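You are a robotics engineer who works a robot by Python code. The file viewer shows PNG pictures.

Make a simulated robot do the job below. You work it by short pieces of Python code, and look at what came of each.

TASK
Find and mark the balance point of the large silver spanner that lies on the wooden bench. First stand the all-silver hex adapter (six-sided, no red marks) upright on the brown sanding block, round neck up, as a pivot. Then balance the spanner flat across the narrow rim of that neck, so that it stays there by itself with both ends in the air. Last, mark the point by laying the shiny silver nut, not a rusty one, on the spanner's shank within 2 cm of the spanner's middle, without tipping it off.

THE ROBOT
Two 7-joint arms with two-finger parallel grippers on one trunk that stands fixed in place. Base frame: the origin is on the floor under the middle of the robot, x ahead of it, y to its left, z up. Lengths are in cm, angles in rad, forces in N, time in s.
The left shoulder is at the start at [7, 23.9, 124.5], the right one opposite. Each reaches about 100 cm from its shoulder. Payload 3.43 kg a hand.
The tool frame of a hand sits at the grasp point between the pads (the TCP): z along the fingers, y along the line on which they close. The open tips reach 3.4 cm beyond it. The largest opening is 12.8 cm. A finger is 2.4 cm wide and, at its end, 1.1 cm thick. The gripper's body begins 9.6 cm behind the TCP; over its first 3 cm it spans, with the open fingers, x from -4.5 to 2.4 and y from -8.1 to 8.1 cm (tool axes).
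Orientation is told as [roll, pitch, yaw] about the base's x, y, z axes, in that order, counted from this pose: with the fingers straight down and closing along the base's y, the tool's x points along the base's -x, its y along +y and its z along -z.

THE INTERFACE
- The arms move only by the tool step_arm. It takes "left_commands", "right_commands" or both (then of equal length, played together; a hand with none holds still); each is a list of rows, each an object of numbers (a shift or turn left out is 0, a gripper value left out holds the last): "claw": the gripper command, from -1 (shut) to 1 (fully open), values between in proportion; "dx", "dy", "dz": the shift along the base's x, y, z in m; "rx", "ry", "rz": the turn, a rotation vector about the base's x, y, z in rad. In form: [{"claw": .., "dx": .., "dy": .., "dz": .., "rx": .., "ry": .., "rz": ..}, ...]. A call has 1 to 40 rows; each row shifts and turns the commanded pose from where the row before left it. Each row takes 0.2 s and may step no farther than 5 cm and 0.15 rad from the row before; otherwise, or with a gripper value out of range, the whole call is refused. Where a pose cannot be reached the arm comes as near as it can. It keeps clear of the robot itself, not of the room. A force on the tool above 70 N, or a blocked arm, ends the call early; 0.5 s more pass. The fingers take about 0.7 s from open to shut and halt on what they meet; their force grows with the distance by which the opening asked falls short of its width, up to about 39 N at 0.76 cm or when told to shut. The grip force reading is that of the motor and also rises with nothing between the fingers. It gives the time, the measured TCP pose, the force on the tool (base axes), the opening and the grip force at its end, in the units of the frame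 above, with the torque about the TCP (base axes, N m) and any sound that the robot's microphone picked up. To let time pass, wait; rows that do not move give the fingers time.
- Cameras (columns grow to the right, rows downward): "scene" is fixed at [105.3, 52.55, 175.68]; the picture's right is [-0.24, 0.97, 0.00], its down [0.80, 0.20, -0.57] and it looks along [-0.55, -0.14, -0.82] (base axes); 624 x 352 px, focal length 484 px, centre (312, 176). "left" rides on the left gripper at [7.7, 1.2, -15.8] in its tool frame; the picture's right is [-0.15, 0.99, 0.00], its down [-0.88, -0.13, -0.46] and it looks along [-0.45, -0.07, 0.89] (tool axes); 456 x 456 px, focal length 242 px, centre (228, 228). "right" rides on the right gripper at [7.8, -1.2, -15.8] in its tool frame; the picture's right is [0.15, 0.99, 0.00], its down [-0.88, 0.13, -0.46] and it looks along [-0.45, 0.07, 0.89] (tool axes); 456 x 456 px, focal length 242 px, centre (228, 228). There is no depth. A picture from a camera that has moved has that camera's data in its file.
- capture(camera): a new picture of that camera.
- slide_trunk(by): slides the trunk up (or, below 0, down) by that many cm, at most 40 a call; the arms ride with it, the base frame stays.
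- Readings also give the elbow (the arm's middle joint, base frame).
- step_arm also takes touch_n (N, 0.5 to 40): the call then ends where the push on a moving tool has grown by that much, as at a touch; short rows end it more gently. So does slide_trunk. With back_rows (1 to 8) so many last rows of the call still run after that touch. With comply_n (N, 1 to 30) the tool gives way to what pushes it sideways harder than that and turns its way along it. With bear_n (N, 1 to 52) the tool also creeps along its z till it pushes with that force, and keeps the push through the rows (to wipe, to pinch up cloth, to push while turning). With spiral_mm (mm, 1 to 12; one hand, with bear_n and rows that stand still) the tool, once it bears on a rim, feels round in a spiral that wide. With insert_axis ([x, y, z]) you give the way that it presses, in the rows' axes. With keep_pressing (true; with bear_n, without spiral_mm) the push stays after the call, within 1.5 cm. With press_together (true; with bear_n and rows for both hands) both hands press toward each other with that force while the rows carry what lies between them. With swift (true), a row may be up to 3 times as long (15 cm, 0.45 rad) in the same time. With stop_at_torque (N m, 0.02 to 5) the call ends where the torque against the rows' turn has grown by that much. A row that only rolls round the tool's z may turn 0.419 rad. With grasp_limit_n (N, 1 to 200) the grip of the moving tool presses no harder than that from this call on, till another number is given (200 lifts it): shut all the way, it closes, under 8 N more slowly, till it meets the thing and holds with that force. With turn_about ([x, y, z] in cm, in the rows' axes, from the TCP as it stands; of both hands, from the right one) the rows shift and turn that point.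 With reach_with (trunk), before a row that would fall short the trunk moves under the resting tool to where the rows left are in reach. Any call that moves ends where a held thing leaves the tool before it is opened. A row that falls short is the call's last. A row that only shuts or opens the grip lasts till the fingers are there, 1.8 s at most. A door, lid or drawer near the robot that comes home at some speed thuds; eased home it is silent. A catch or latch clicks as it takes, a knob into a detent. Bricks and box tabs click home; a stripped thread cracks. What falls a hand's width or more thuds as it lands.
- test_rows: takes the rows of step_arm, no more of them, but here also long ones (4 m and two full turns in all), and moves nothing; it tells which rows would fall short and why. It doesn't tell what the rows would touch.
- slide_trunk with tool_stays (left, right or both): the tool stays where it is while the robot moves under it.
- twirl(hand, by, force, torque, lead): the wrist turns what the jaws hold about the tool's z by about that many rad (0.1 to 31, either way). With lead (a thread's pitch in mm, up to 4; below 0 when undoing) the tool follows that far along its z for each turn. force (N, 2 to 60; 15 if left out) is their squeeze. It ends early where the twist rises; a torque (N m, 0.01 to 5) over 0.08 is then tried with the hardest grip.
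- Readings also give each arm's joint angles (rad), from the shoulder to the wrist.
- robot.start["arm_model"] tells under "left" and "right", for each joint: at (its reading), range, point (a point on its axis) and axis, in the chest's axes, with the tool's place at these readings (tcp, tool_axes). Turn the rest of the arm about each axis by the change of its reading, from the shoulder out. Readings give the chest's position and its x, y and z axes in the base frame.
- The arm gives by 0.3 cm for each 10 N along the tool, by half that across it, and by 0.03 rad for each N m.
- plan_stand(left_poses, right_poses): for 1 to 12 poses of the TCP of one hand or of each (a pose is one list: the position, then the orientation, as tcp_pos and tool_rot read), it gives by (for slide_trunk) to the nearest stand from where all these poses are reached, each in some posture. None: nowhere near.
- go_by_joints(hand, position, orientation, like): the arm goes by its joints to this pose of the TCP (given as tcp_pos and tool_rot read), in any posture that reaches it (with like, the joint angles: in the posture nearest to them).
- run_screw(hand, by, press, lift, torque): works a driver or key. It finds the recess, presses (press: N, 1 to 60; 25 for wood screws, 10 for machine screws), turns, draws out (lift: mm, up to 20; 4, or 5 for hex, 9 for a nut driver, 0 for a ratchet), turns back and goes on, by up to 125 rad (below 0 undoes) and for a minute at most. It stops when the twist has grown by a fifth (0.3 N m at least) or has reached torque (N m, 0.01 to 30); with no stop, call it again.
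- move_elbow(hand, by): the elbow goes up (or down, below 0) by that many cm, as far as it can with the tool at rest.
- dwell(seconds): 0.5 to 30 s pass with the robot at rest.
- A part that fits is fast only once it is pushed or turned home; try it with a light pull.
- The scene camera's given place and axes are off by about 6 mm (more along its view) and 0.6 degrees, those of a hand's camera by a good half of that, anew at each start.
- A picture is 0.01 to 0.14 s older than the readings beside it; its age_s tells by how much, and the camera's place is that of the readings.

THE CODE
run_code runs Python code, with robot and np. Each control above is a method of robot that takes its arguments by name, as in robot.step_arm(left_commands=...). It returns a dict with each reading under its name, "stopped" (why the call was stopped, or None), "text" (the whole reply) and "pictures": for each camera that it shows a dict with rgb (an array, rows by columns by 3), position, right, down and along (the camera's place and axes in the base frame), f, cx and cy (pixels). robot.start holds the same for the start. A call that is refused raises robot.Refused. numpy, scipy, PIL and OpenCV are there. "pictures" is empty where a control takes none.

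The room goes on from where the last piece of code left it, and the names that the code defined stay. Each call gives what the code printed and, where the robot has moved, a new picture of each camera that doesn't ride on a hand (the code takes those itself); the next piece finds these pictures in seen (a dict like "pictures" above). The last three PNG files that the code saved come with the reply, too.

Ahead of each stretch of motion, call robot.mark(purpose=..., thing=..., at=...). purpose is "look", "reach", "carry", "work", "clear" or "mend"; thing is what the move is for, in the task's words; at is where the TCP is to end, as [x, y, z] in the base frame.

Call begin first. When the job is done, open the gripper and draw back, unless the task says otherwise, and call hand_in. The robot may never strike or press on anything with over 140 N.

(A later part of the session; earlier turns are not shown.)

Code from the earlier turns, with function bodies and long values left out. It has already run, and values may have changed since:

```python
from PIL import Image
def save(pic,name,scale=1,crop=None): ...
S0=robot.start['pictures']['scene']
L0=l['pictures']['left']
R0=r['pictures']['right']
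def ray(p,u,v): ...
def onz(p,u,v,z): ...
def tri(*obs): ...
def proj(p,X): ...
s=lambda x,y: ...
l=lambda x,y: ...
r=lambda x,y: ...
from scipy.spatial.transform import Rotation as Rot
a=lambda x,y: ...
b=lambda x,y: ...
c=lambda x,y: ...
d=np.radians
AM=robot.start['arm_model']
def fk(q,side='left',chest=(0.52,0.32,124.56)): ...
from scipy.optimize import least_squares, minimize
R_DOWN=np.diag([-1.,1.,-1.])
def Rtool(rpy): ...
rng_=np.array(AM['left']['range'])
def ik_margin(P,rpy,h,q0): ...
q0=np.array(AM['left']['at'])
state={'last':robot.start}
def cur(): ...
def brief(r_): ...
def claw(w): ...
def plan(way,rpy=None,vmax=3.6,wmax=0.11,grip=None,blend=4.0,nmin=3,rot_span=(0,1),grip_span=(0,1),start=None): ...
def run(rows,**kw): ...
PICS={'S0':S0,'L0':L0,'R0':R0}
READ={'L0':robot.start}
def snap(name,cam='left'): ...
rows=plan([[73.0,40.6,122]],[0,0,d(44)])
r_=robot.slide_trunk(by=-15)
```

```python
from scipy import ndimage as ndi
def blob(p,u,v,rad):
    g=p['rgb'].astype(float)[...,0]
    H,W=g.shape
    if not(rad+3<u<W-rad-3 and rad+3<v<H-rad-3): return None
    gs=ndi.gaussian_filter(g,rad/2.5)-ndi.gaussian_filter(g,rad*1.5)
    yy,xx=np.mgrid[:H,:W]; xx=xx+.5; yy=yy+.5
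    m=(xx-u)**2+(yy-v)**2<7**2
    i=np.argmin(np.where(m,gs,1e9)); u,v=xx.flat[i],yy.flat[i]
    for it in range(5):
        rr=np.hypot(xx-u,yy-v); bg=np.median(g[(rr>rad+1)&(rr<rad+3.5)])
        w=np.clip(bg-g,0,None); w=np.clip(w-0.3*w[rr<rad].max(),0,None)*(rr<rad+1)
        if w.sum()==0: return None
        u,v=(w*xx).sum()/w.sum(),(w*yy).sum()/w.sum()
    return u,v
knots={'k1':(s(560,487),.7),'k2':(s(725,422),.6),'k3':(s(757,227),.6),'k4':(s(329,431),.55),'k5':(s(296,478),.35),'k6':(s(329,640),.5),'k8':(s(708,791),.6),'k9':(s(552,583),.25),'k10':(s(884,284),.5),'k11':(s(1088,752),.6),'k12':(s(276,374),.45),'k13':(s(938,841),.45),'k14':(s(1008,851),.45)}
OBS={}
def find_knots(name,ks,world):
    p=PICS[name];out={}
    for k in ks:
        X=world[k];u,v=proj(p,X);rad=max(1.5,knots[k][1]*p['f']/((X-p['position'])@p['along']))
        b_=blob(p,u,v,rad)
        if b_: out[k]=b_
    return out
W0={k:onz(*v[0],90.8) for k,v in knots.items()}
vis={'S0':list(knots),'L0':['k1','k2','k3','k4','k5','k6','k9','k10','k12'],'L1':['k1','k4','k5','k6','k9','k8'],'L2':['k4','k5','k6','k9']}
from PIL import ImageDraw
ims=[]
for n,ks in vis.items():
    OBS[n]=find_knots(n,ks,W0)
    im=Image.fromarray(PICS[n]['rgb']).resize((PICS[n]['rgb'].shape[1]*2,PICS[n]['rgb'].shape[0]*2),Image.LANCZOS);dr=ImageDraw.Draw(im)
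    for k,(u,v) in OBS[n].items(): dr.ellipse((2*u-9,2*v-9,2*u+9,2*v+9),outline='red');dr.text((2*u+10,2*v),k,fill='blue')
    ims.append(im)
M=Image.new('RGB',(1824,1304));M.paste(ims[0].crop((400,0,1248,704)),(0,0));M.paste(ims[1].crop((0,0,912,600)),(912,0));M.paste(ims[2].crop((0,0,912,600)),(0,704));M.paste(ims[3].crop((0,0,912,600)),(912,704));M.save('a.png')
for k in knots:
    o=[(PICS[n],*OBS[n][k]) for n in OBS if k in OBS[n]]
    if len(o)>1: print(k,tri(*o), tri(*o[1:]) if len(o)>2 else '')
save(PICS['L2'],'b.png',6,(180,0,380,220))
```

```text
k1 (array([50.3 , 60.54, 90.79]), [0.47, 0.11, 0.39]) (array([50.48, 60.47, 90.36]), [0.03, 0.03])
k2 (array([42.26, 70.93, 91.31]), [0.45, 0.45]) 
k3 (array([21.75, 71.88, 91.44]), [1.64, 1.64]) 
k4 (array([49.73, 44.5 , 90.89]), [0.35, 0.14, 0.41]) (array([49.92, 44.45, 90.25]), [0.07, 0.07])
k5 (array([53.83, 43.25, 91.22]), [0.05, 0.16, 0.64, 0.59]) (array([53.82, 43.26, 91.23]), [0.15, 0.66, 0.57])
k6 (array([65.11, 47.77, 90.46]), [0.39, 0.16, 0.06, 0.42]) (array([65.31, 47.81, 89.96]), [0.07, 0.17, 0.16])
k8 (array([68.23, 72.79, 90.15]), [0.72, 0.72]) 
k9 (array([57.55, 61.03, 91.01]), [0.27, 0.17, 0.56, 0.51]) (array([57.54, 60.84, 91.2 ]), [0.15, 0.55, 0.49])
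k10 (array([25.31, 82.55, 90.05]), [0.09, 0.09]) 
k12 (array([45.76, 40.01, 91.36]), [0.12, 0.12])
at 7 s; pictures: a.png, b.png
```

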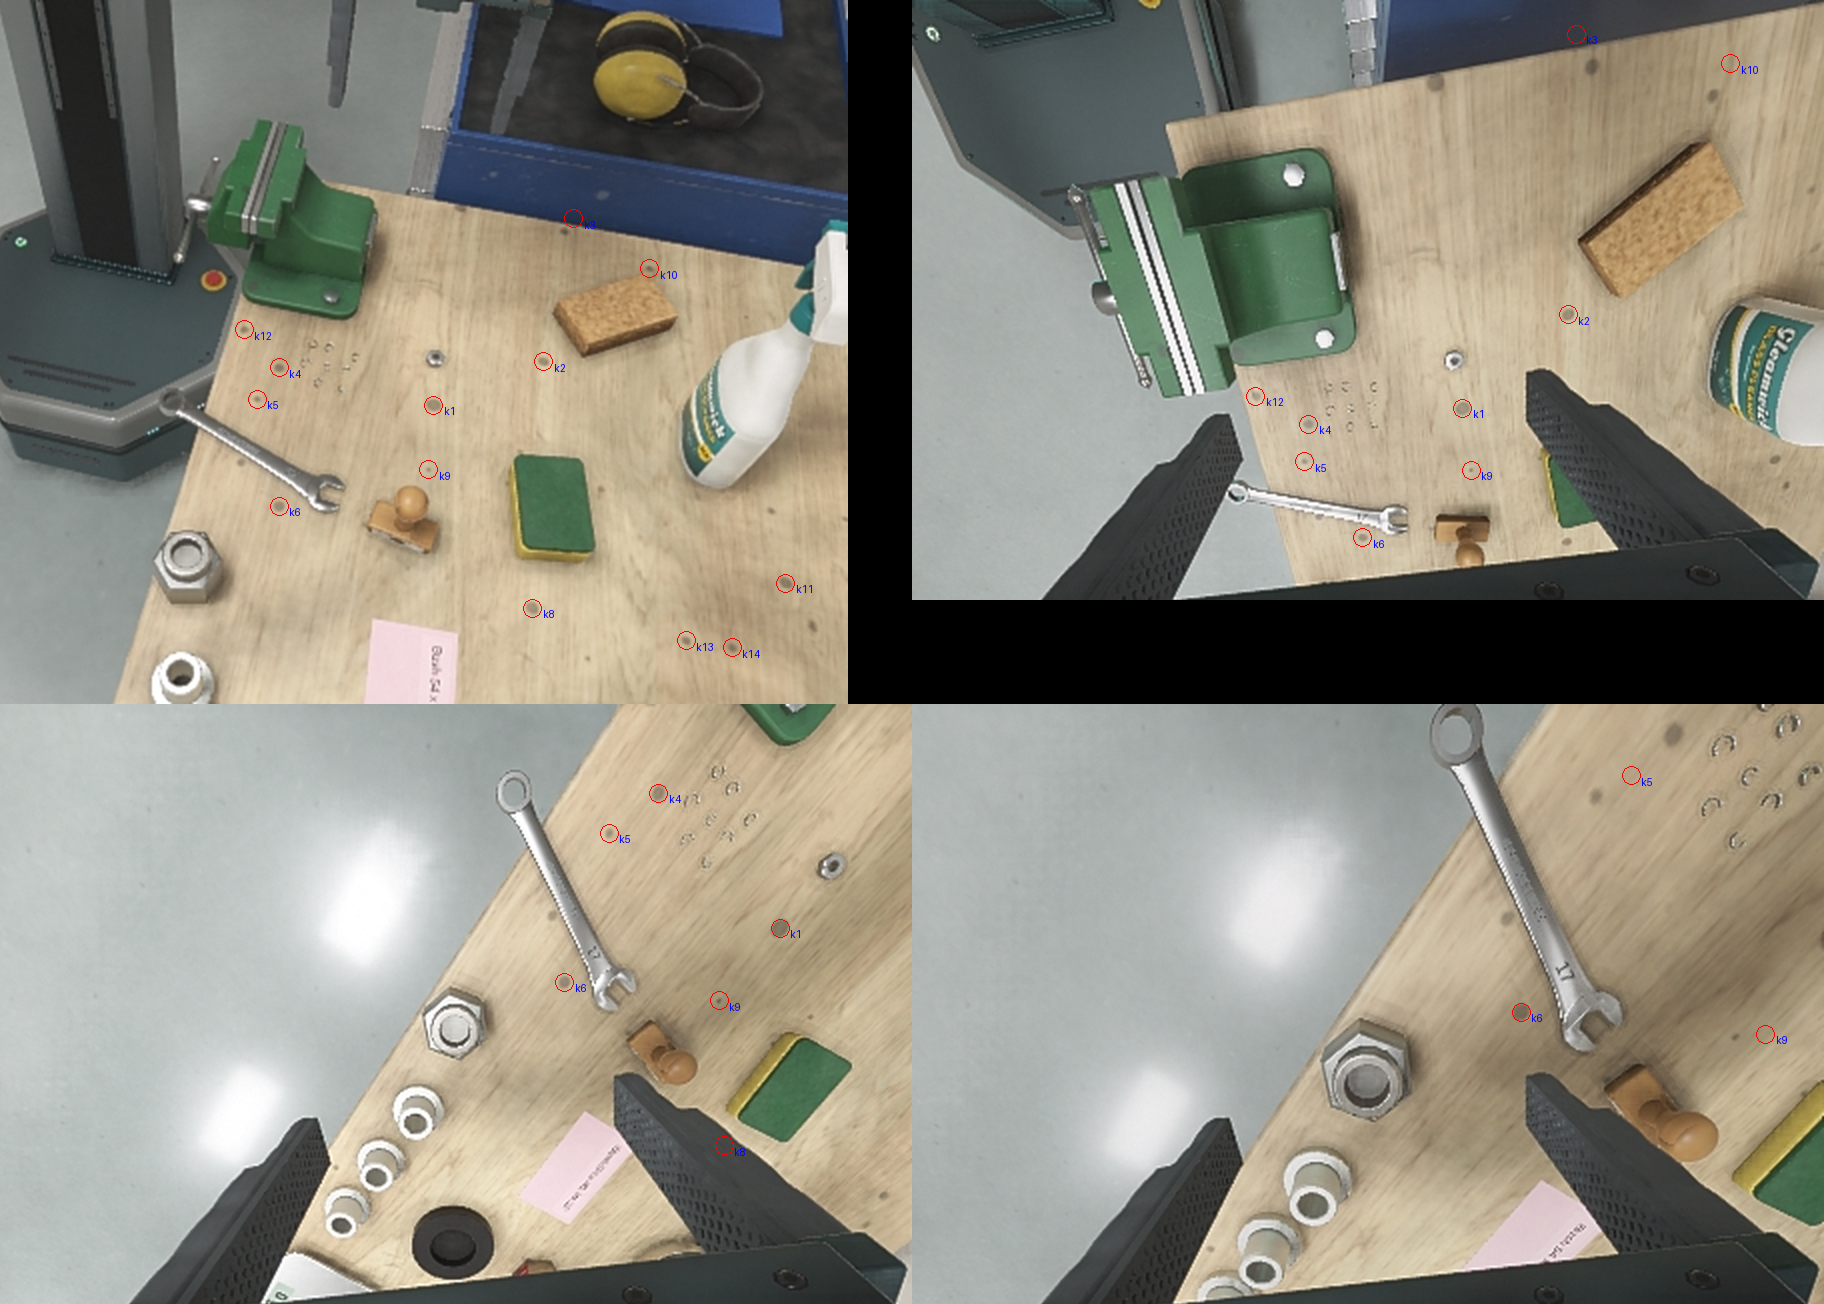

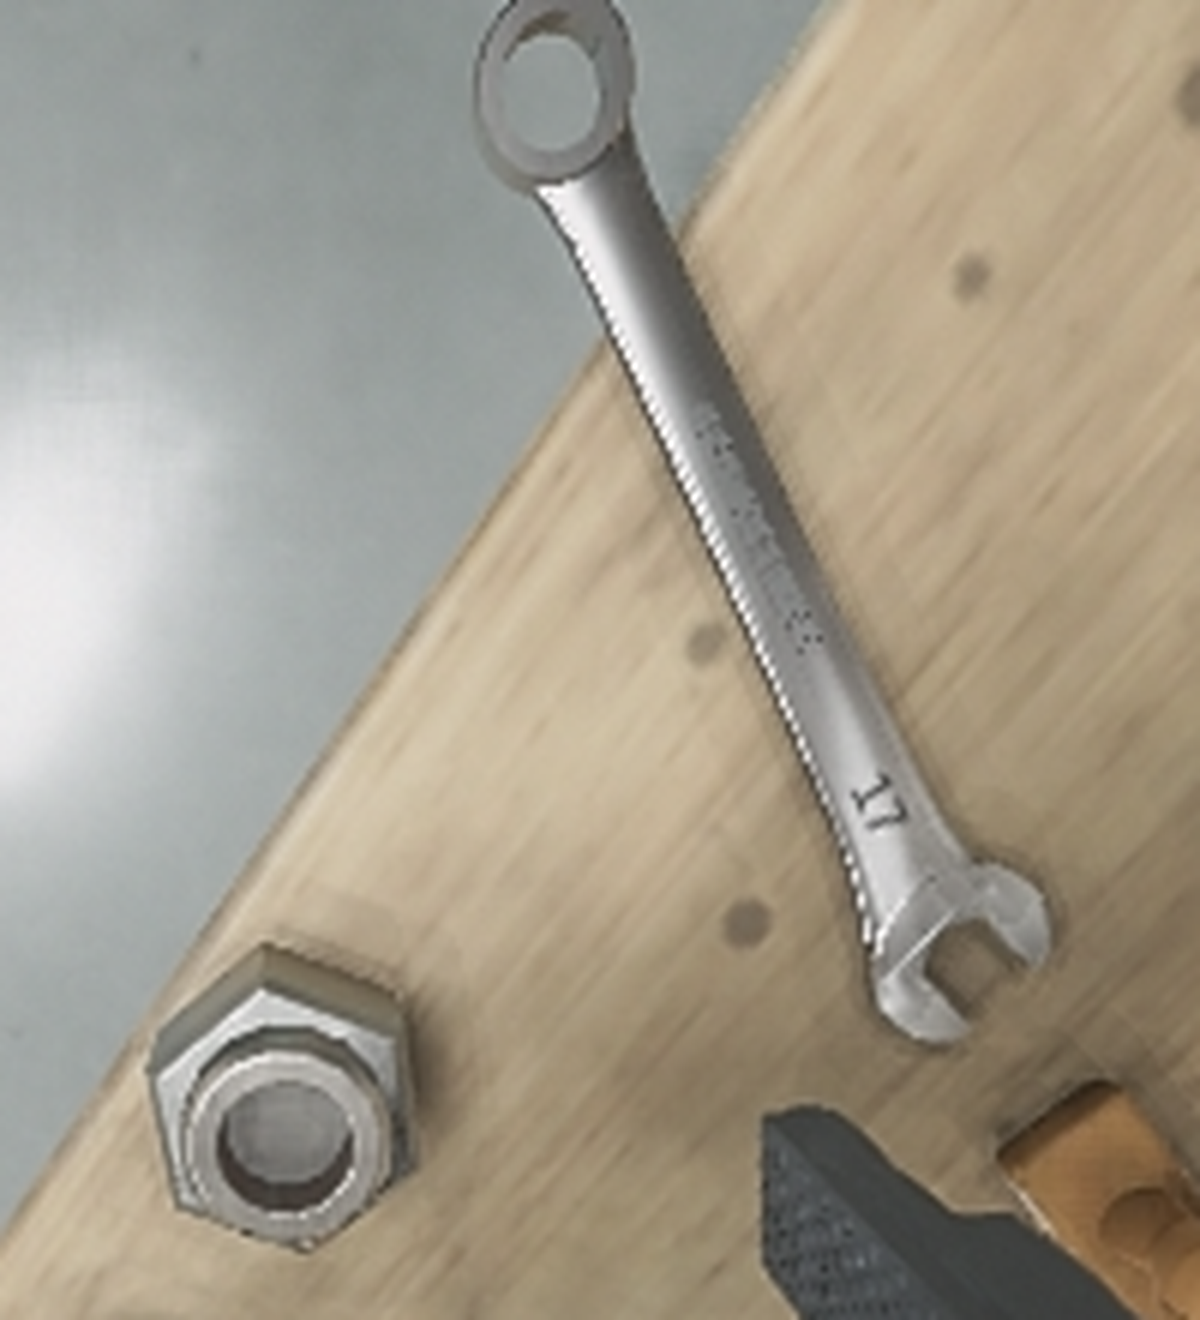

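```python
def blob2(p,u,v,rad):
    g=p['rgb'].astype(float)[...,0];H,W=g.shape
    yy,xx=np.mgrid[:H,:W]; xx=xx+.5; yy=yy+.5
    for it in range(6):
        rr=np.hypot(xx-u,yy-v); bg=np.median(g[(rr>rad+1)&(rr<rad+3)])
        w=np.clip(bg-g,0,None); w=np.clip(w-0.3*w[rr<rad].max(),0,None)*(rr<rad+1)
        u,v=(w*xx).sum()/w.sum(),(w*yy).sum()/w.sum()
    return u,v
def seed(n,k,u,v,rad): OBS.setdefault(n,{})[k]=blob2(PICS[n],u,v,rad)
seed('S0','k3',230+757/3,40+227/3,2.5);seed('L0','k3',340,33,4);seed('L0','k10',400.5,48,3.5)
del OBS['L1']['k8']
seed('L2','k5',342,46,3.2);seed('L2','k4',381,15,5.5);seed('L2','k9',411.5,166.5,2)
seed('L0','k8',327.5,270.5,2.3)
seed('L0','k15',262,41,4);seed('S0','k15',230+601/3,40+193/3,2)
for k in ('k11','k13','k14'): OBS['S0'].pop(k,None)
OBS['L0'].pop('k15');OBS['S0'].pop('k15')
def corr(p,x):
    B=np.c_[p['right'],p['down'],p['along']]; U,_,Vt=np.linalg.svd(B);B=U@Vt
    B2=B@Rot.from_rotvec(x[3:6]).as_matrix()
    q=dict(p);q['position']=p['position']+B@x[:3];q['right'],q['down'],q['along']=B2.T;return q
CAL={'S':np.zeros(6),'L':np.zeros(6),'R':np.zeros(6)}
def C(n): return corr(PICS[n],CAL[n[0]])
EXTRA=[]
def bundle(verbose=True):
    global ZB,WK
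    ks=sorted({k for n in OBS for k in OBS[n] if sum(k in OBS[m] for m in OBS)>1})
    ln=[n for n in OBS if n[0]=='L']
    X0=np.array([tri(*[(PICS[n],*OBS[n][k]) for n in OBS if k in OBS[n]])[0] for k in ks])
    def res(x,show=False):
        cal={'S':x[:6],'L':x[6:12],'R':x[12:18]};zb=x[18];X=x[19:19+3*len(ks)].reshape(-1,3);J=x[19+3*len(ks):].reshape(-1,6);o=[]
        for n in OBS:
            p=corr(PICS[n],cal[n[0]])
            if n in ln: p=corr(p,J[ln.index(n)])
            for k,uv in OBS[n].items():
                if k in ks:
                    e=proj(p,X[ks.index(k)])-uv;o+=list(e/0.25)
                    if show and np.abs(e).max()>0.4: print(n,k,e.round(2))
        o+=[(X[i,2]-zb)/0.01 for i,k in enumerate(ks) if k[0]=='k']
        o+=list(x[:3]/np.array([.4,.4,.7]))+list(x[3:6]/d(.45))
        for j in (6,12): o+=list(x[j:j+3]/.22)+list(x[j+3:j+6]/d(.25))
        o+=list((J/np.array([.03]*3+[.0008]*3)).ravel())
        for f_ in EXTRA: o+=list(f_(cal,zb))
        return np.array(o)
    sol=least_squares(res,np.r_[np.zeros(18),90.5,X0.ravel(),np.zeros(6*len(ln))],loss='soft_l1',f_scale=2)
    x=sol.x;CAL.update(S=x[:6],L=x[6:12],R=x[12:18]);ZB=x[18];WK=dict(zip(ks,x[19:19+3*len(ks)].reshape(-1,3)))
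    cov=np.linalg.inv(sol.jac.T@sol.jac);sd=np.sqrt(np.diag(cov))
    res(x,True);print('cost',sol.cost,'zb',ZB,sd[18])
    for j,k in ((0,'S'),(6,'L')): print(k,x[j:j+3].round(2),np.degrees(x[j+3:j+6]).round(2),'sd',sd[j:j+3].round(2),np.degrees(sd[j+3:j+6]).round(2))
bundle()
def toolpt(n,v):
    r_=READ[n];return np.array(r_['left_tcp_pos'])+Rtool(r_['left_tool_rot'])@np.array(v)
for n in ('L0','L1','L2'):
    print(n,Rtool(READ[n]['left_tool_rot']).T@(PICS[n]['position']-np.array(READ[n]['left_tcp_pos'])), (Rtool(READ[n]['left_tool_rot']).T@PICS[n]['along']).round(4))
im=Image.fromarray(PICS['L1']['rgb']).crop((130,160,350,270)).resize((1760,880),Image.LANCZOS);dr=ImageDraw.Draw(im)
for col,p in (('red',PICS['L1']),('yellow',C('L1'))):
  for sx in (-1.2,1.2):
    for sy in (-6.4,6.4):
        u,v=(proj(p,toolpt('L1',[sx,sy,3.4]))-[130,160])*8;dr.ellipse((u-4,v-4,u+4,v+4),fill=col)
im.save('a.png')
```

```text
cost 13.556524944740012 zb 89.48773284669885 0.3356338683045401
S [0.11 0.2  1.03] [-0.51 -0.53 -0.1 ] sd [0.27 0.3  0.35] [0.17 0.17 0.18]
L [-0.3  -0.28 -0.28] [-0.03 -0.3  -0.11] sd [0.21 0.23 0.25] [0.12 0.14 0.19]
L0 [  7.73         1.15394942 -16.05116197] [-0.4507 -0.066   0.8903]
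L1 [  7.69669751   1.28177897 -16.01872623] [-0.4494 -0.0659  0.8908]
L2 [  7.68611529   1.09081263 -15.80891709] [-0.4505 -0.0672  0.8902]
at 7 s; pictures: a.png
```

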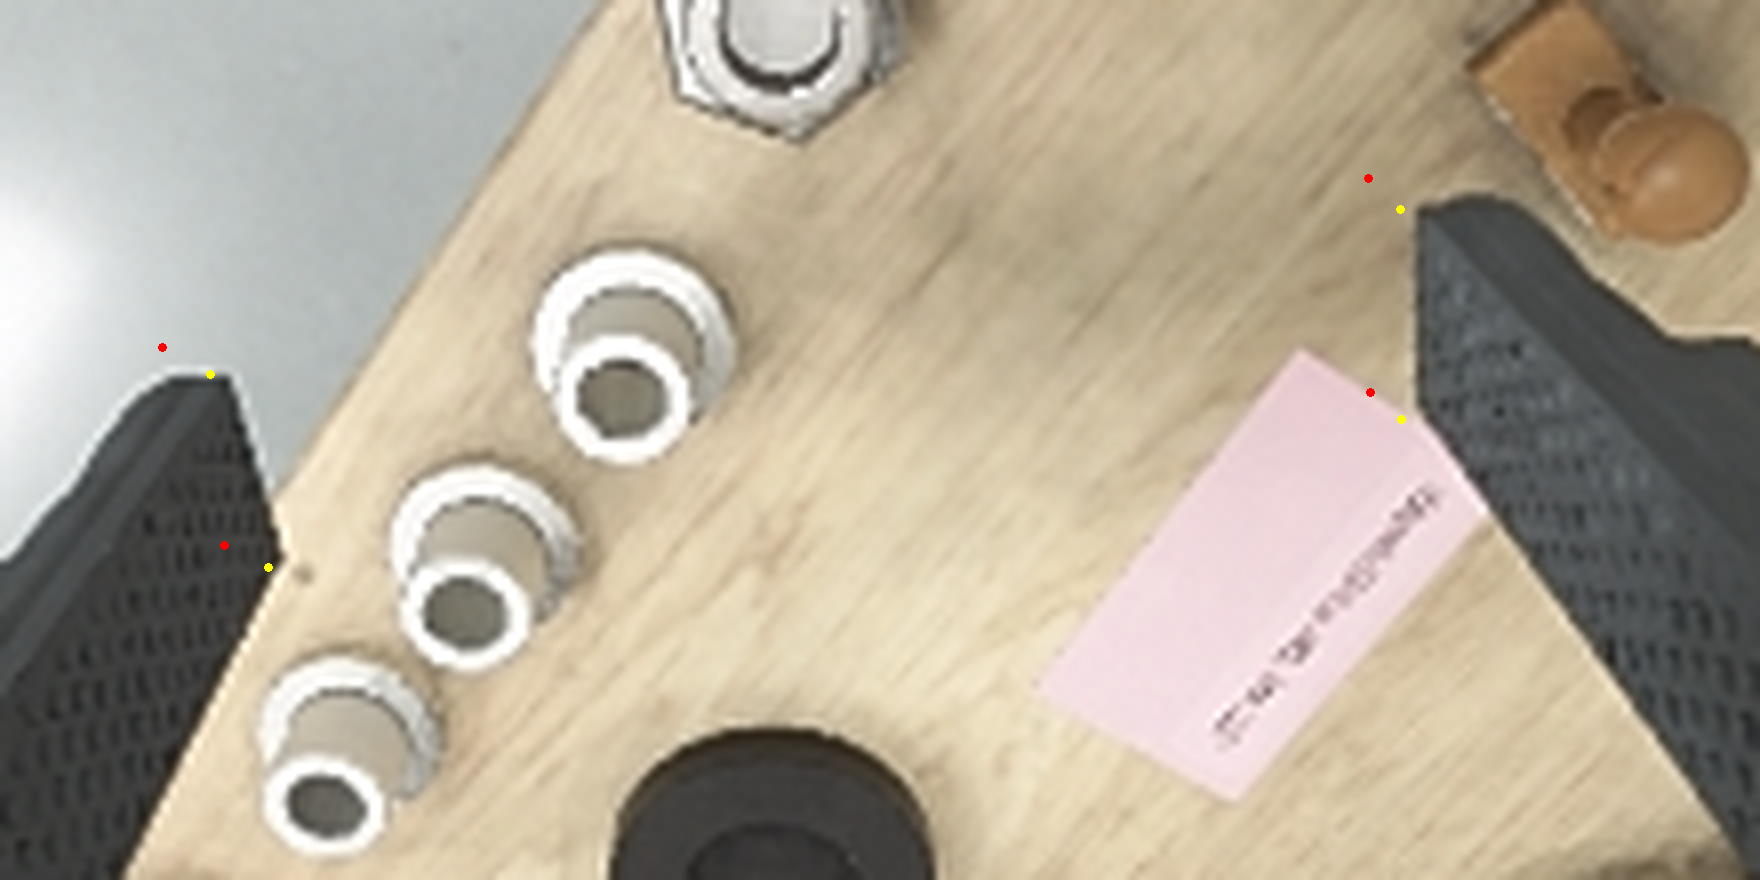

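```python
cp=robot.capture(camera='left');print({k:v for k,v in cp.items() if k not in('pictures','text')});print(cp['pictures']['left']['position'],PICS['L2']['position'])
Rt=Rtool(READ['L1']['left_tool_rot'])
CT=dict(position=np.array([7.7,1.17,-15.83]),f=241.8,cx=228.,cy=228.)
for k in ('right','down','along'): CT[k]=np.mean([Rtool(READ[n]['left_tool_rot']).T@PICS[n][k] for n in ('L0','L1','L2')],0)
FT={(1.1,-6.4):(229,377),(-1.1,-6.4):(283,556),(1.1,6.4):(1417,208),(-1.1,6.4):(1417,403)}
def fing(cal,zb):
    p=corr(CT,cal['L']);o=[]
    for (x,y),uv in FT.items(): o+=list((proj(p,[x,y,3.4])-(np.array(uv)/8+[130,160]))/0.7)
    return o
EXTRA[:]=[fing]
import inspect
def bundle():
    global ZB,WK,JIT
    ks=sorted({k for n in OBS for k in OBS[n] if sum(k in OBS[m] for m in OBS)>1})
    ln=[n for n in OBS if n[0]=='L']
    X0=np.array([tri(*[(PICS[n],*OBS[n][k]) for n in OBS if k in OBS[n]])[0] for k in ks])
    def res(x,show=False):
        cal={'S':x[:6],'L':x[6:12],'R':x[12:18]};zb=x[18];X=x[19:19+3*len(ks)].reshape(-1,3);J=x[19+3*len(ks):].reshape(-1,6);o=[]
        for n in OBS:
            p=corr(PICS[n],cal[n[0]])
            if n in ln: p=corr(p,J[ln.index(n)])
            for k,uv in OBS[n].items():
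                if k in ks:
                    e=proj(p,X[ks.index(k)])-uv;o+=list(e/(0.25 if k[0]=='k' else 0.5))
                    if show and np.abs(e).max()>0.5: print(n,k,e.round(2))
        o+=[(X[i,2]-zb)/0.01 for i,k in enumerate(ks) if k[0]=='k']
        o+=list(x[:3]/np.array([.4,.4,.7]))+list(x[3:6]/d(.45))
        for j in (6,12): o+=list(x[j:j+3]/.22)+list(x[j+3:j+6]/d(.25))
        o+=list((J/np.array([.08]*3+[.001]*3)).ravel())
        for f_ in EXTRA: o+=list(f_(cal,zb))
        return np.array(o)
    sol=least_squares(res,np.r_[np.zeros(18),90,X0.ravel(),np.zeros(6*len(ln))],loss='soft_l1',f_scale=2)
    x=sol.x;CAL.update(S=x[:6],L=x[6:12],R=x[12:18]);ZB=x[18];WK=dict(zip(ks,x[19:19+3*len(ks)].reshape(-1,3)))
    JIT=dict(zip(ln,x[19+3*len(ks):].reshape(-1,6)))
    cov=np.linalg.inv(sol.jac.T@sol.jac);sd=np.sqrt(np.diag(cov))
    res(x,True);print('cost',sol.cost,'zb',ZB,sd[18])
    for j,k in ((0,'S'),(6,'L')): print(k,x[j:j+3].round(2),np.degrees(x[j+3:j+6]).round(2),'sd',sd[j:j+3].round(2),np.degrees(sd[j+3:j+6]).round(2))
    print({n:j[:3].round(2) for n,j in JIT.items()})
def C(n):
    p=corr(PICS[n],CAL[n[0]])
    return corr(p,JIT[n]) if n in JIT else p
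bundle();print(np.round(fing(CAL,0),1))
e2=lambda x,y:(C('L2'),180+x/6,y/6)
a=lambda x,y:(C('S0'),265+x/8,180+y/8)
b=lambda x,y:(C('R0'),370+x/6,90+y/6)
print('neck top centre',tri(e2(286,1141),a(228,770)),tri(e2(286,1141),a(228,770),b(414,889)))
print('hex top corner',tri(e2(263,987),a(163,690)),tri(e2(150,1105),a(95,800)),tri(e2(180,1208),a(163,912)),tri(e2(305,1250),a(303,912)))
print('bottom corner',onz(*e2(268,942),ZB),onz(*e2(401,990),ZB),onz(*a(165,972),ZB),onz(*a(308,972),ZB))
save(PICS['L2'],'a.png',16,(195,148,260,218));save(PICS['L1'],'b.png',16,(200,130,260,190))
```

```text
{'stopped': None, 'taken': ''}
[ 66.57  35.93 123.23] [ 66.57  35.93 123.23]
cost 9.05894918424755 zb 89.72353125577774 0.17024111751346854
S [0.09 0.14 0.81] [-0.47 -0.51 -0.04] sd [0.27 0.28 0.26] [0.16 0.16 0.14]
L [-0.39 -0.13 -0.44] [ 0.02 -0.22 -0.01] sd [0.06 0.06 0.1 ] [0.13 0.13 0.14]
{'L0': array([ 0.03, -0.01, -0.02]), 'L1': array([-0.08,  0.03,  0.08]), 'L2': array([ 0.04, -0.04, -0.09])}
[-0.2 -0.  -0.3 -0.3  0.1  0.4  0.1 -0. ]
neck top centre (array([74.14, 40.75, 95.13]), [0.01, 0.01]) (array([74.2 , 40.76, 95.46]), [0.16, 0.07, 0.12])
hex top corner (array([72.13, 38.67, 93.82]), [0.04, 0.04]) (array([75.3 , 38.08, 94.6 ]), [0.04, 0.04]) (array([77.1 , 40.03, 93.72]), [0.03, 0.03]) (array([76.33, 42.92, 93.58]), [0.09, 0.09])
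bottom corner [71.99090502 38.6774728  89.72353126] [71.09115733 41.80793975 89.72353126] [77.05492018 39.87449571 89.72353126] [76.26013756 43.01104348 89.72353126]
at 7 s; pictures: a.png, b.png
```

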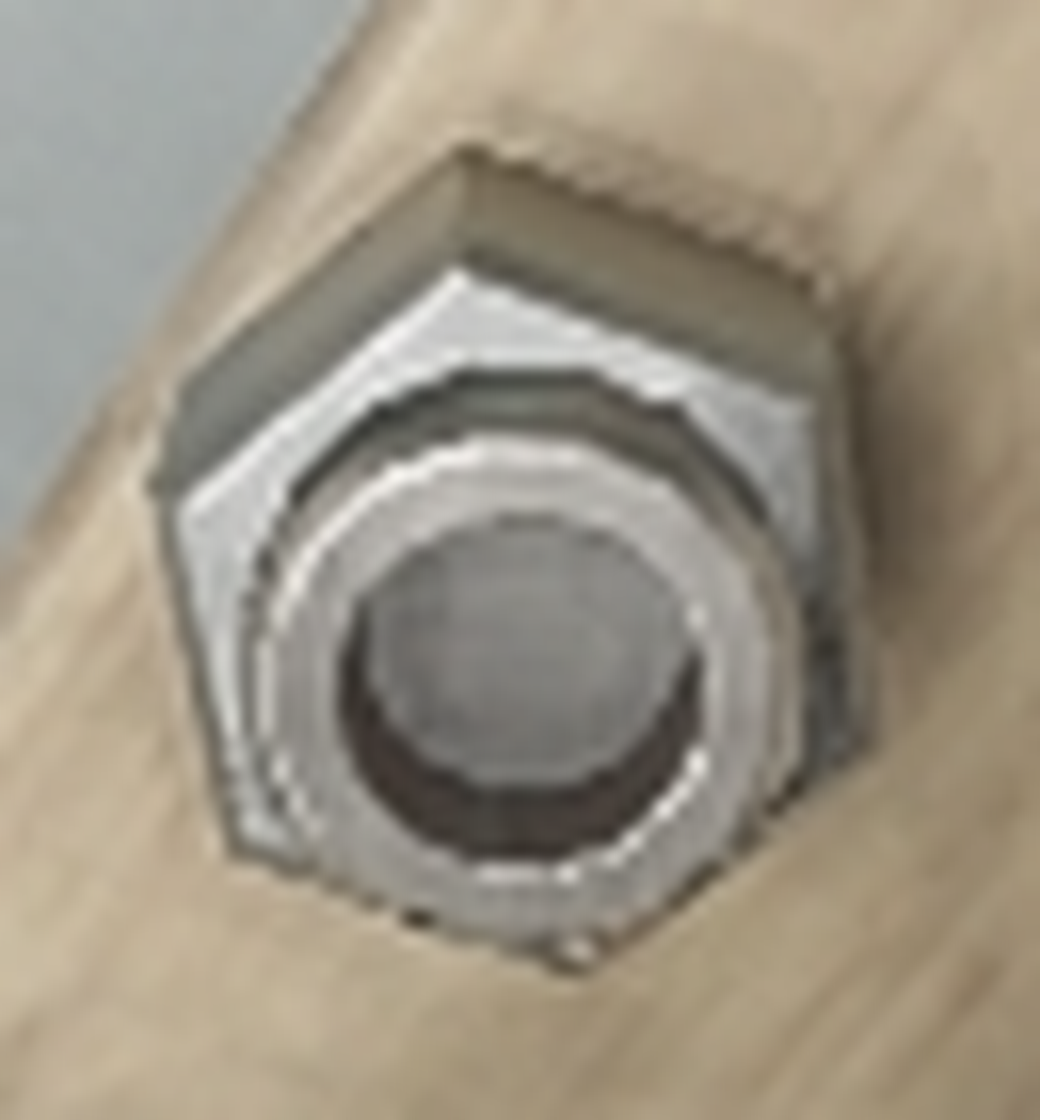

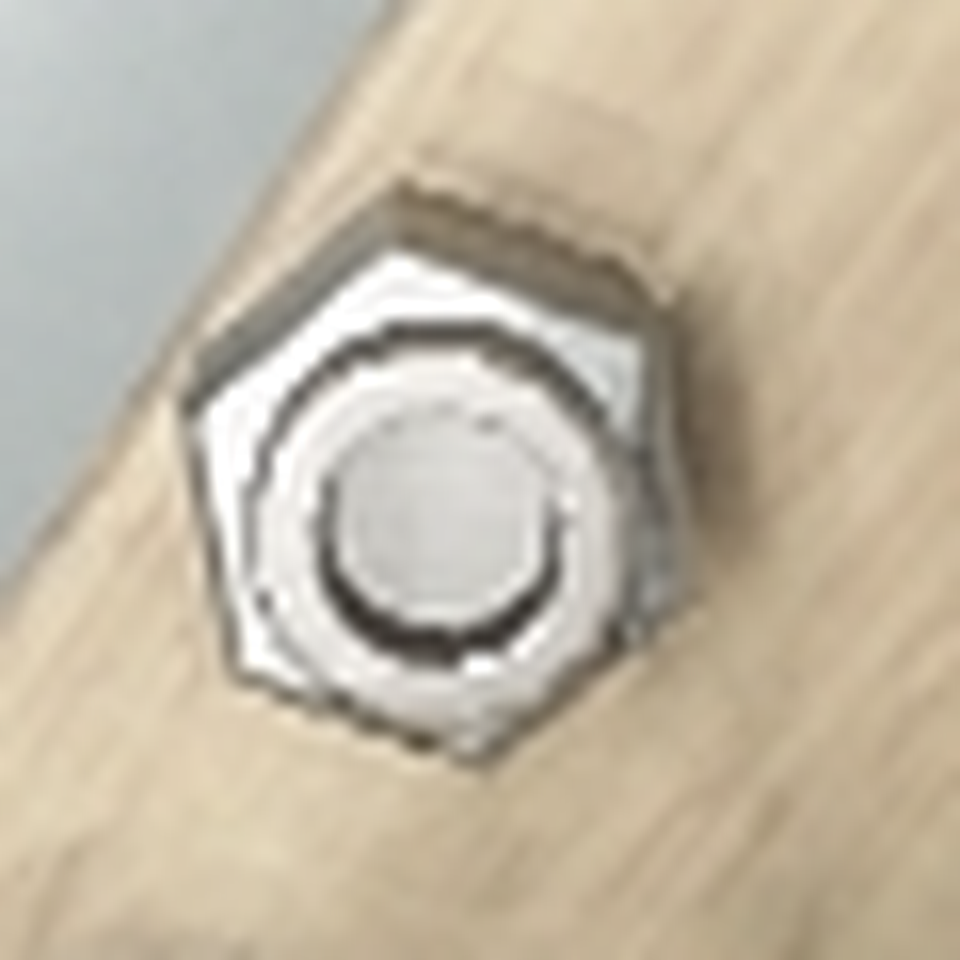

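```python
rows=plan([[74.12,40.82,101],[74.12,40.82,94.3]],[0,0,d(43.7)],vmax=2.6,grip=(1,claw(8)),grip_span=(0,.7))
t=robot.test_rows(left_commands=rows)['text'];print(len(rows),t)
if 'every row' in t:
    robot.mark(purpose='reach',thing='hex adapter',at=[74.12,40.82,94.3])
    run(rows);snap('L3');save(PICS['L3'],'a.png',2)
```

```text
7 every row is in reach
{'stopped': None, 'time_s': 8.5, 'left_tcp_pos': [74.28, 40.63, 97.16], 'left_tool_rot': [0.052, -0.041, 0.765], 'left_wrist_force': [1.5, 1.2, 61.7], 'left_torque': [2.56, 1.19, -0.19], 'left_gripper_width': 8.04, 'left_grasp_force': 3.1, 'left_joint angles': [-1.129, 2.553, 0.895, 1.025, 2.042, -1.457, 1.047], 'left_elbow': [41.38, 45.56, 123.52]}
at 9 s; pictures: scene, a.png
```

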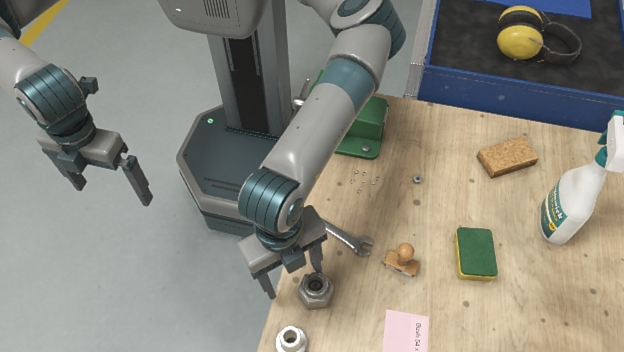

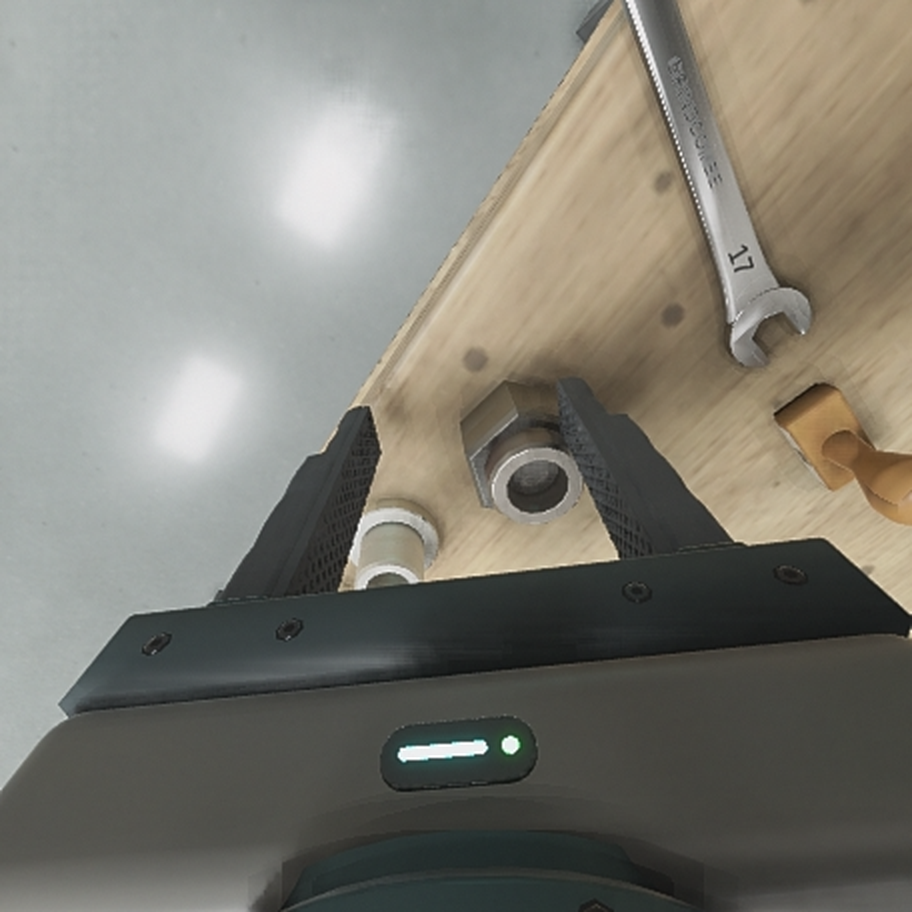

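```python
PICS['S3']=seen['scene']
robot.mark(purpose='mend',thing='hex adapter',at=[74.12,40.82,101])
run([dict(dz=.012),dict(dz=.02),dict(dz=.02),dict(dz=.014)])
snap('L4');snap('S4','scene');save(PICS['L4'],'a.png',2);save(PICS['S4'],'b.png',5,(240,170,440,352))
```

```text
{'stopped': None, 'time_s': 10.2, 'left_tcp_pos': [74.15, 40.91, 100.75], 'left_tool_rot': [0.0, 0.0, 0.769], 'left_wrist_force': [-0.1, -0.2, 0.0], 'left_torque': [-0.02, 0.0, -0.01], 'left_gripper_width': 8.0, 'left_grasp_force': 0.1, 'left_joint angles': [-1.075, 2.531, 0.918, 1.011, 2.091, -1.504, 1.019], 'left_elbow': [40.39, 46.39, 125.25]}
at 10 s; pictures: scene, a.png, b.png
```

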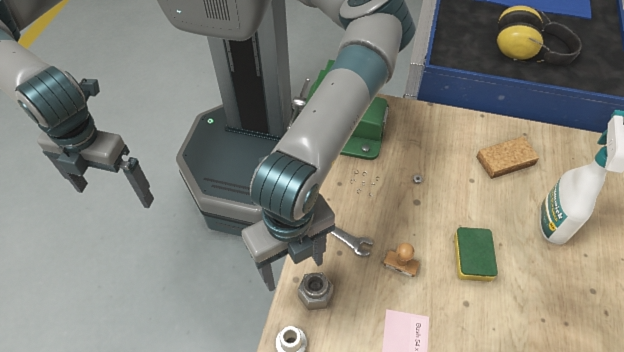

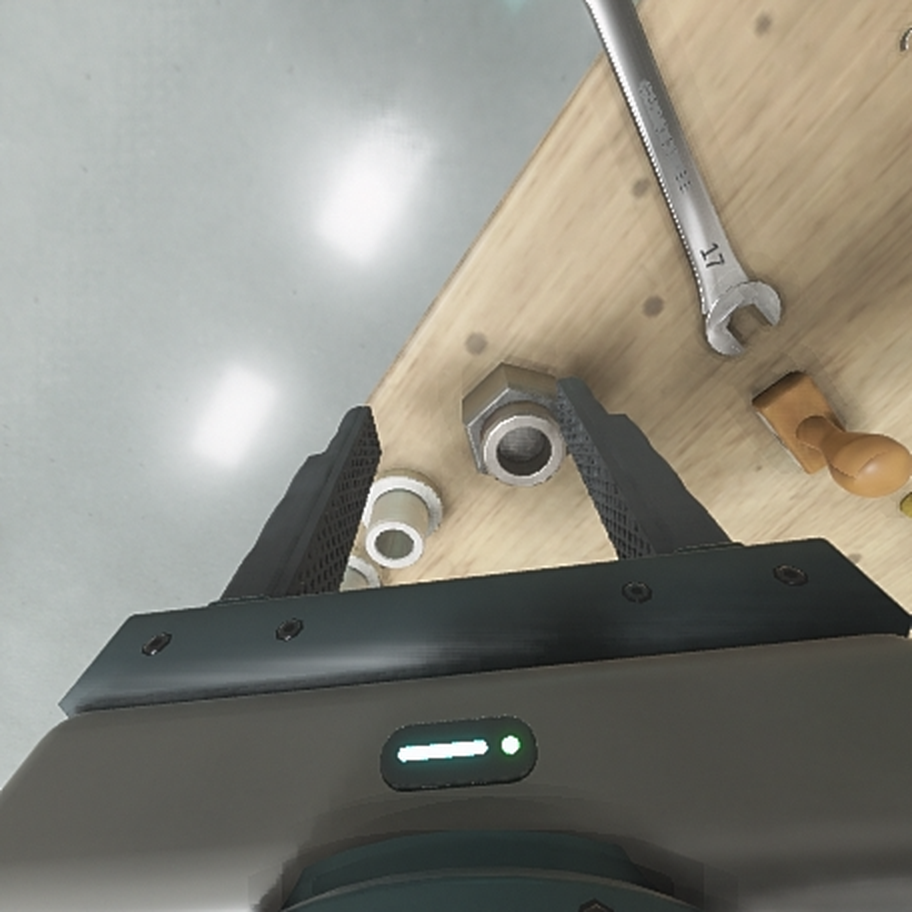

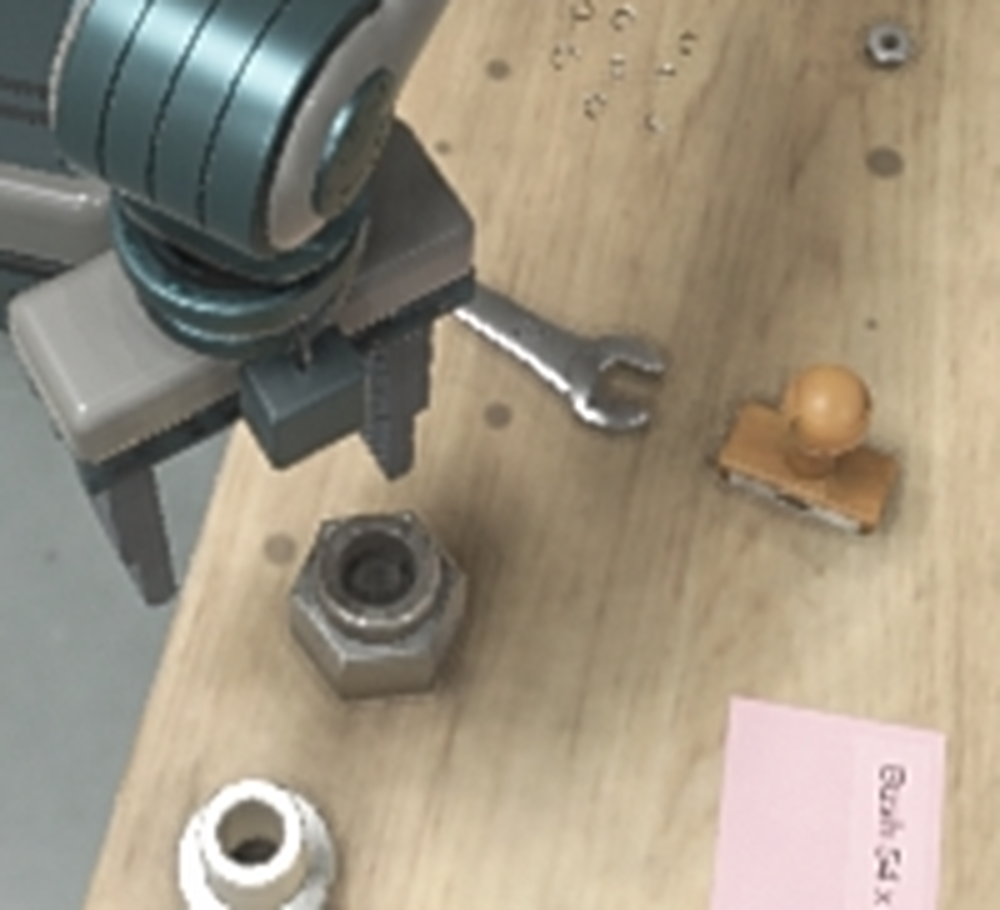

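```python
seed('L4','k6',327,153,5.5);seed('L4','k5',382,11,4.5);seed('L4','k16',238,171.5,5.5)
seed('L3','k6',336.5,157.5,6);seed('L3','k16',237.5,179.5,6.5)
seed('S0','k16',0,0,1) if False else None
OBS['S4']={};seed('S4','k16',240+279/5,170+548/5,3.5);seed('S4','k6',240+497/5,170+414/5,3)
bundle()
e4=lambda x,y:(C('L4'),x/2,y/2); s4=lambda x,y:(C('S4'),240+x/5,170+y/5)
print('neck',tri(e4(523,450),s4(379,568)),onz(*e4(523,450),95.3),onz(*s4(379,568),95.3))
B1,B2=onz(*s4(341,697),ZB),onz(*s4(431,690),ZB);print(B1,B2,np.degrees(np.arctan2(*(B2-B1)[1::-1])))
B3,B4=onz(*e4(502,362),ZB),onz(*e4(555,376),ZB);print(B3,B4,np.degrees(np.arctan2(*(B4-B3)[1::-1])))
def overlay(n,curves,crop,scale,name=None,p=None):
    p=C(n) if p is None else p
    im=Image.fromarray(PICS[n]['rgb']).crop(crop);im=im.resize((int(im.width*scale),int(im.height*scale)),Image.LANCZOS);dr=ImageDraw.Draw(im)
    for col,pts in curves:
        uv=[tuple((proj(p,X)-crop[:2])*scale) for X in pts]
        if len(uv)==1: dr.ellipse((uv[0][0]-3,uv[0][1]-3,uv[0][0]+3,uv[0][1]+3),fill=col)
        else: dr.line(uv,fill=col,width=1)
    if name: im.save(name)
    return im
def circ(c_,r_,z,n=40,a0=0): return [np.array([c_[0]+r_*np.cos(t+a0),c_[1]+r_*np.sin(t+a0),z]) for t in np.linspace(0,2*np.pi,n+1)]
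def adap(c_,z0,a0): return [('red',circ(c_,3.17,z0,6,a0)),('red',circ(c_,3.17,z0+3.7,6,a0)),('yellow',circ(c_,2.05,z0+5.55)),('yellow',circ(c_,1.38,z0+5.55))]
cA=onz(*e4(523,450),95.3)
i1=overlay('L4',adap(cA,ZB,d(40)),(220,170,300,255),10);i2=overlay('S4',adap(cA,ZB,d(40)),(290,262,342,317),15)
M=Image.new('RGB',(1600,850));M.paste(i1,(0,0));M.paste(i2,(800,0));M.save('a.png')
```

```text
cost 12.118405667957708 zb 89.77539227901175 0.13138232065681316
S [0.2  0.18 0.9 ] [-0.43 -0.52 -0.09] sd [0.25 0.27 0.23] [0.16 0.15 0.14]
L [-0.43 -0.12 -0.45] [ 0.03 -0.13  0.01] sd [0.06 0.05 0.09] [0.12 0.12 0.14]
{'L0': array([ 0.04, -0.03, -0.01]), 'L1': array([-0.05,  0.04,  0.1 ]), 'L2': array([ 0.1 , -0.03, -0.06]), 'L4': array([-0.05,  0.03, -0.02]), 'L3': array([-0.04, -0.04, -0.02])}
neck (array([74.47, 44.91, 95.17]), [0.07, 0.07]) [74.4691794  44.79267095 95.3       ] [74.47915011 44.97211187 95.3       ]
[77.39878403 44.30471877 89.77539228] [76.35637969 47.36661273 89.77539228] 108.80084867289222
[72.5282097  42.52935382 89.77539228] [71.39283151 45.54959907 89.77539228] 110.6023707495894
at 10 s; pictures: a.png
```

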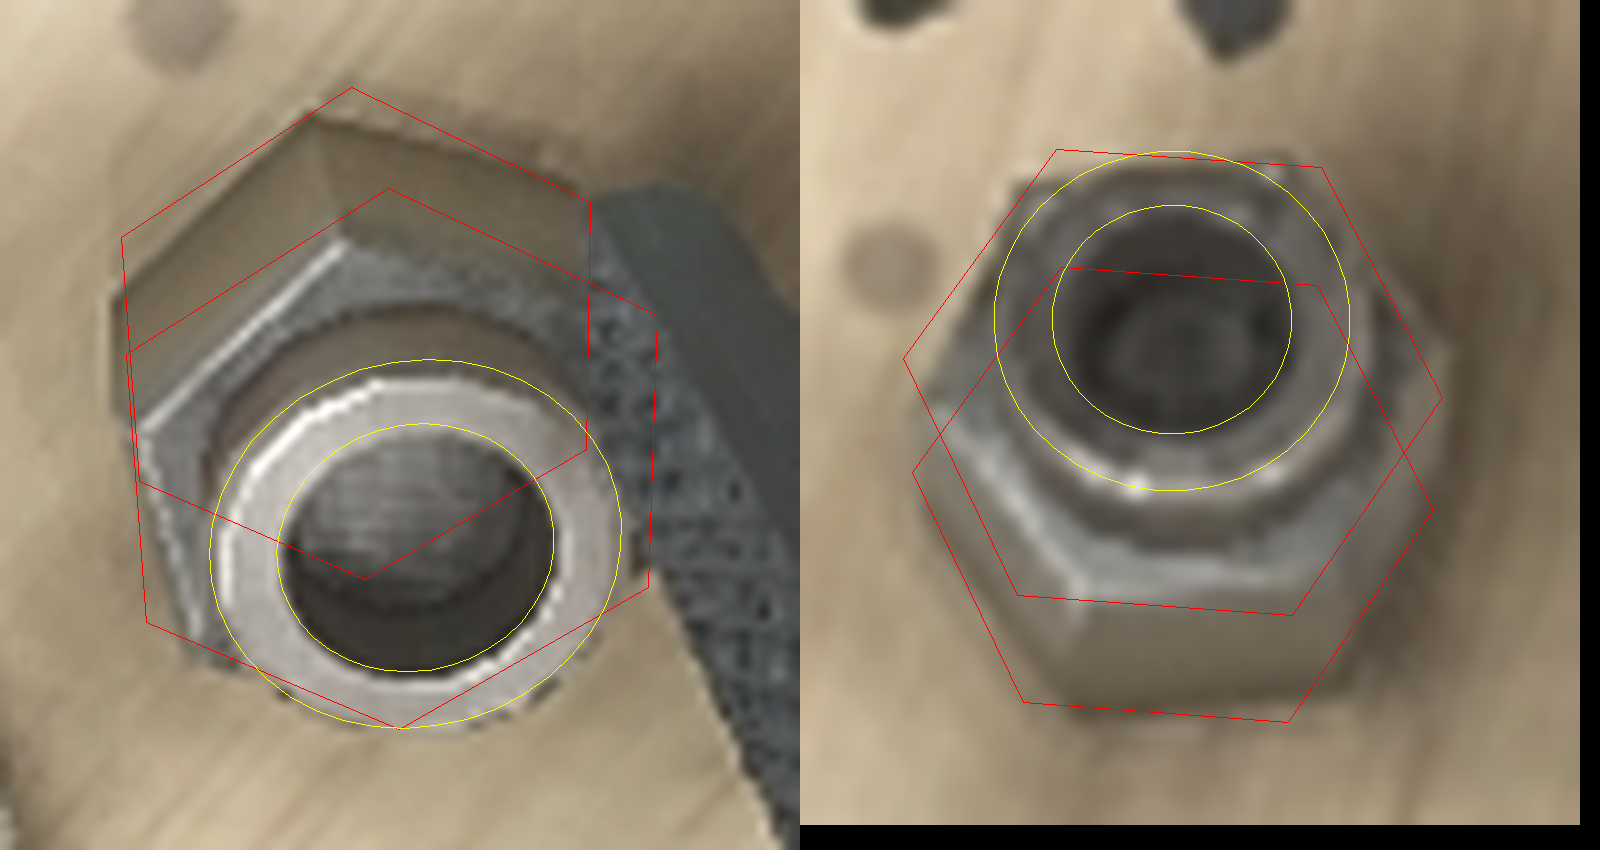

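```python
robot.mark(purpose='reach',thing='hex adapter',at=[74.45,44.93,94.3])
rows=plan([[74.45,44.93,100.6],[74.45,44.93,99.3]],[0,0,d(49.5)],vmax=1.8,grip=(claw(8),claw(9)))
run(rows)
p=snap('L5')
im=overlay('L5',adap([74.45,44.93],ZB,d(49.5)),(170,150,320,280),6,'a.png')
```

```text
{'stopped': None, 'time_s': 11.8, 'left_tcp_pos': [74.41, 44.9, 99.29], 'left_tool_rot': [0.0, 0.001, 0.86], 'left_wrist_force': [-0.3, 0.1, 0.8], 'left_torque': [-0.02, 0.0, 0.02], 'left_gripper_width': 8.99, 'left_grasp_force': 0.0, 'left_joint angles': [-1.105, 2.51, 0.899, 0.934, 2.093, -1.501, 1.016], 'left_elbow': [40.57, 47.34, 123.98]}
at 12 s; pictures: scene, a.png
```

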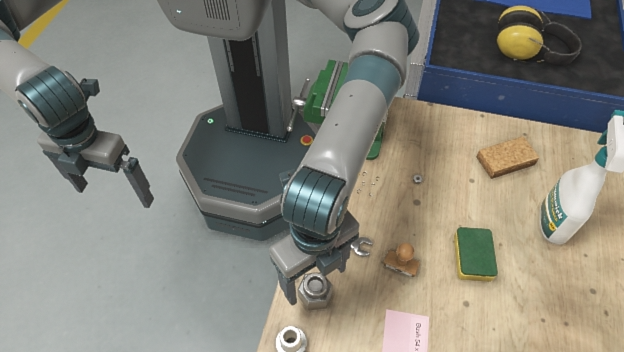

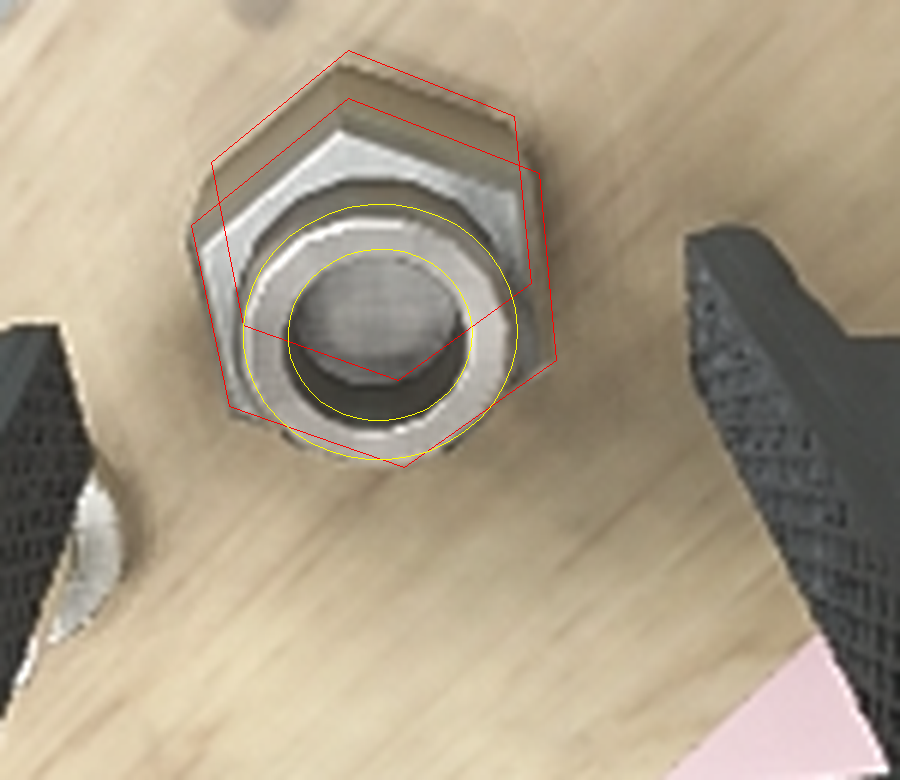

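```python
rows=plan([[74.5,44.92,94.3]],[0,0,d(49.5)],vmax=1.5)
t=robot.test_rows(left_commands=rows)['text'];print(t)
if 'every row' in t:
    r_=run(rows,touch_n=8)
    if r_['stopped'] is None and abs(r_['left_tcp_pos'][2]-94.3)<0.4:
        r_=run([dict(claw=-1)])
    snap('L6');save(PICS['L6'],'a.png',2)
```

```text
every row is in reach
{'stopped': None, 'time_s': 14.2, 'left_tcp_pos': [74.57, 44.89, 94.25], 'left_tool_rot': [0.001, 0.001, 0.868], 'left_wrist_force': [0.0, -0.3, -0.4], 'left_torque': [-0.01, -0.03, -0.03], 'left_gripper_width': 8.99, 'left_grasp_force': 0.0, 'left_joint angles': [-1.159, 2.489, 0.885, 0.986, 2.079, -1.417, 1.047], 'left_elbow': [40.42, 48.03, 122.02]}
{'stopped': None, 'time_s': 15.2, 'left_tcp_pos': [74.61, 44.86, 94.24], 'left_tool_rot': [-0.001, 0.0, 0.868], 'left_wrist_force': [0.6, 1.0, 1.6], 'left_torque': [0.08, -0.12, 0.07], 'left_gripper_width': 5.53, 'left_grasp_force': 38.9, 'left_joint angles': [-1.159, 2.489, 0.885, 0.988, 2.077, -1.412, 1.051], 'left_elbow': [40.49, 48.11, 121.98]}
at 15 s; pictures: scene, a.png
```

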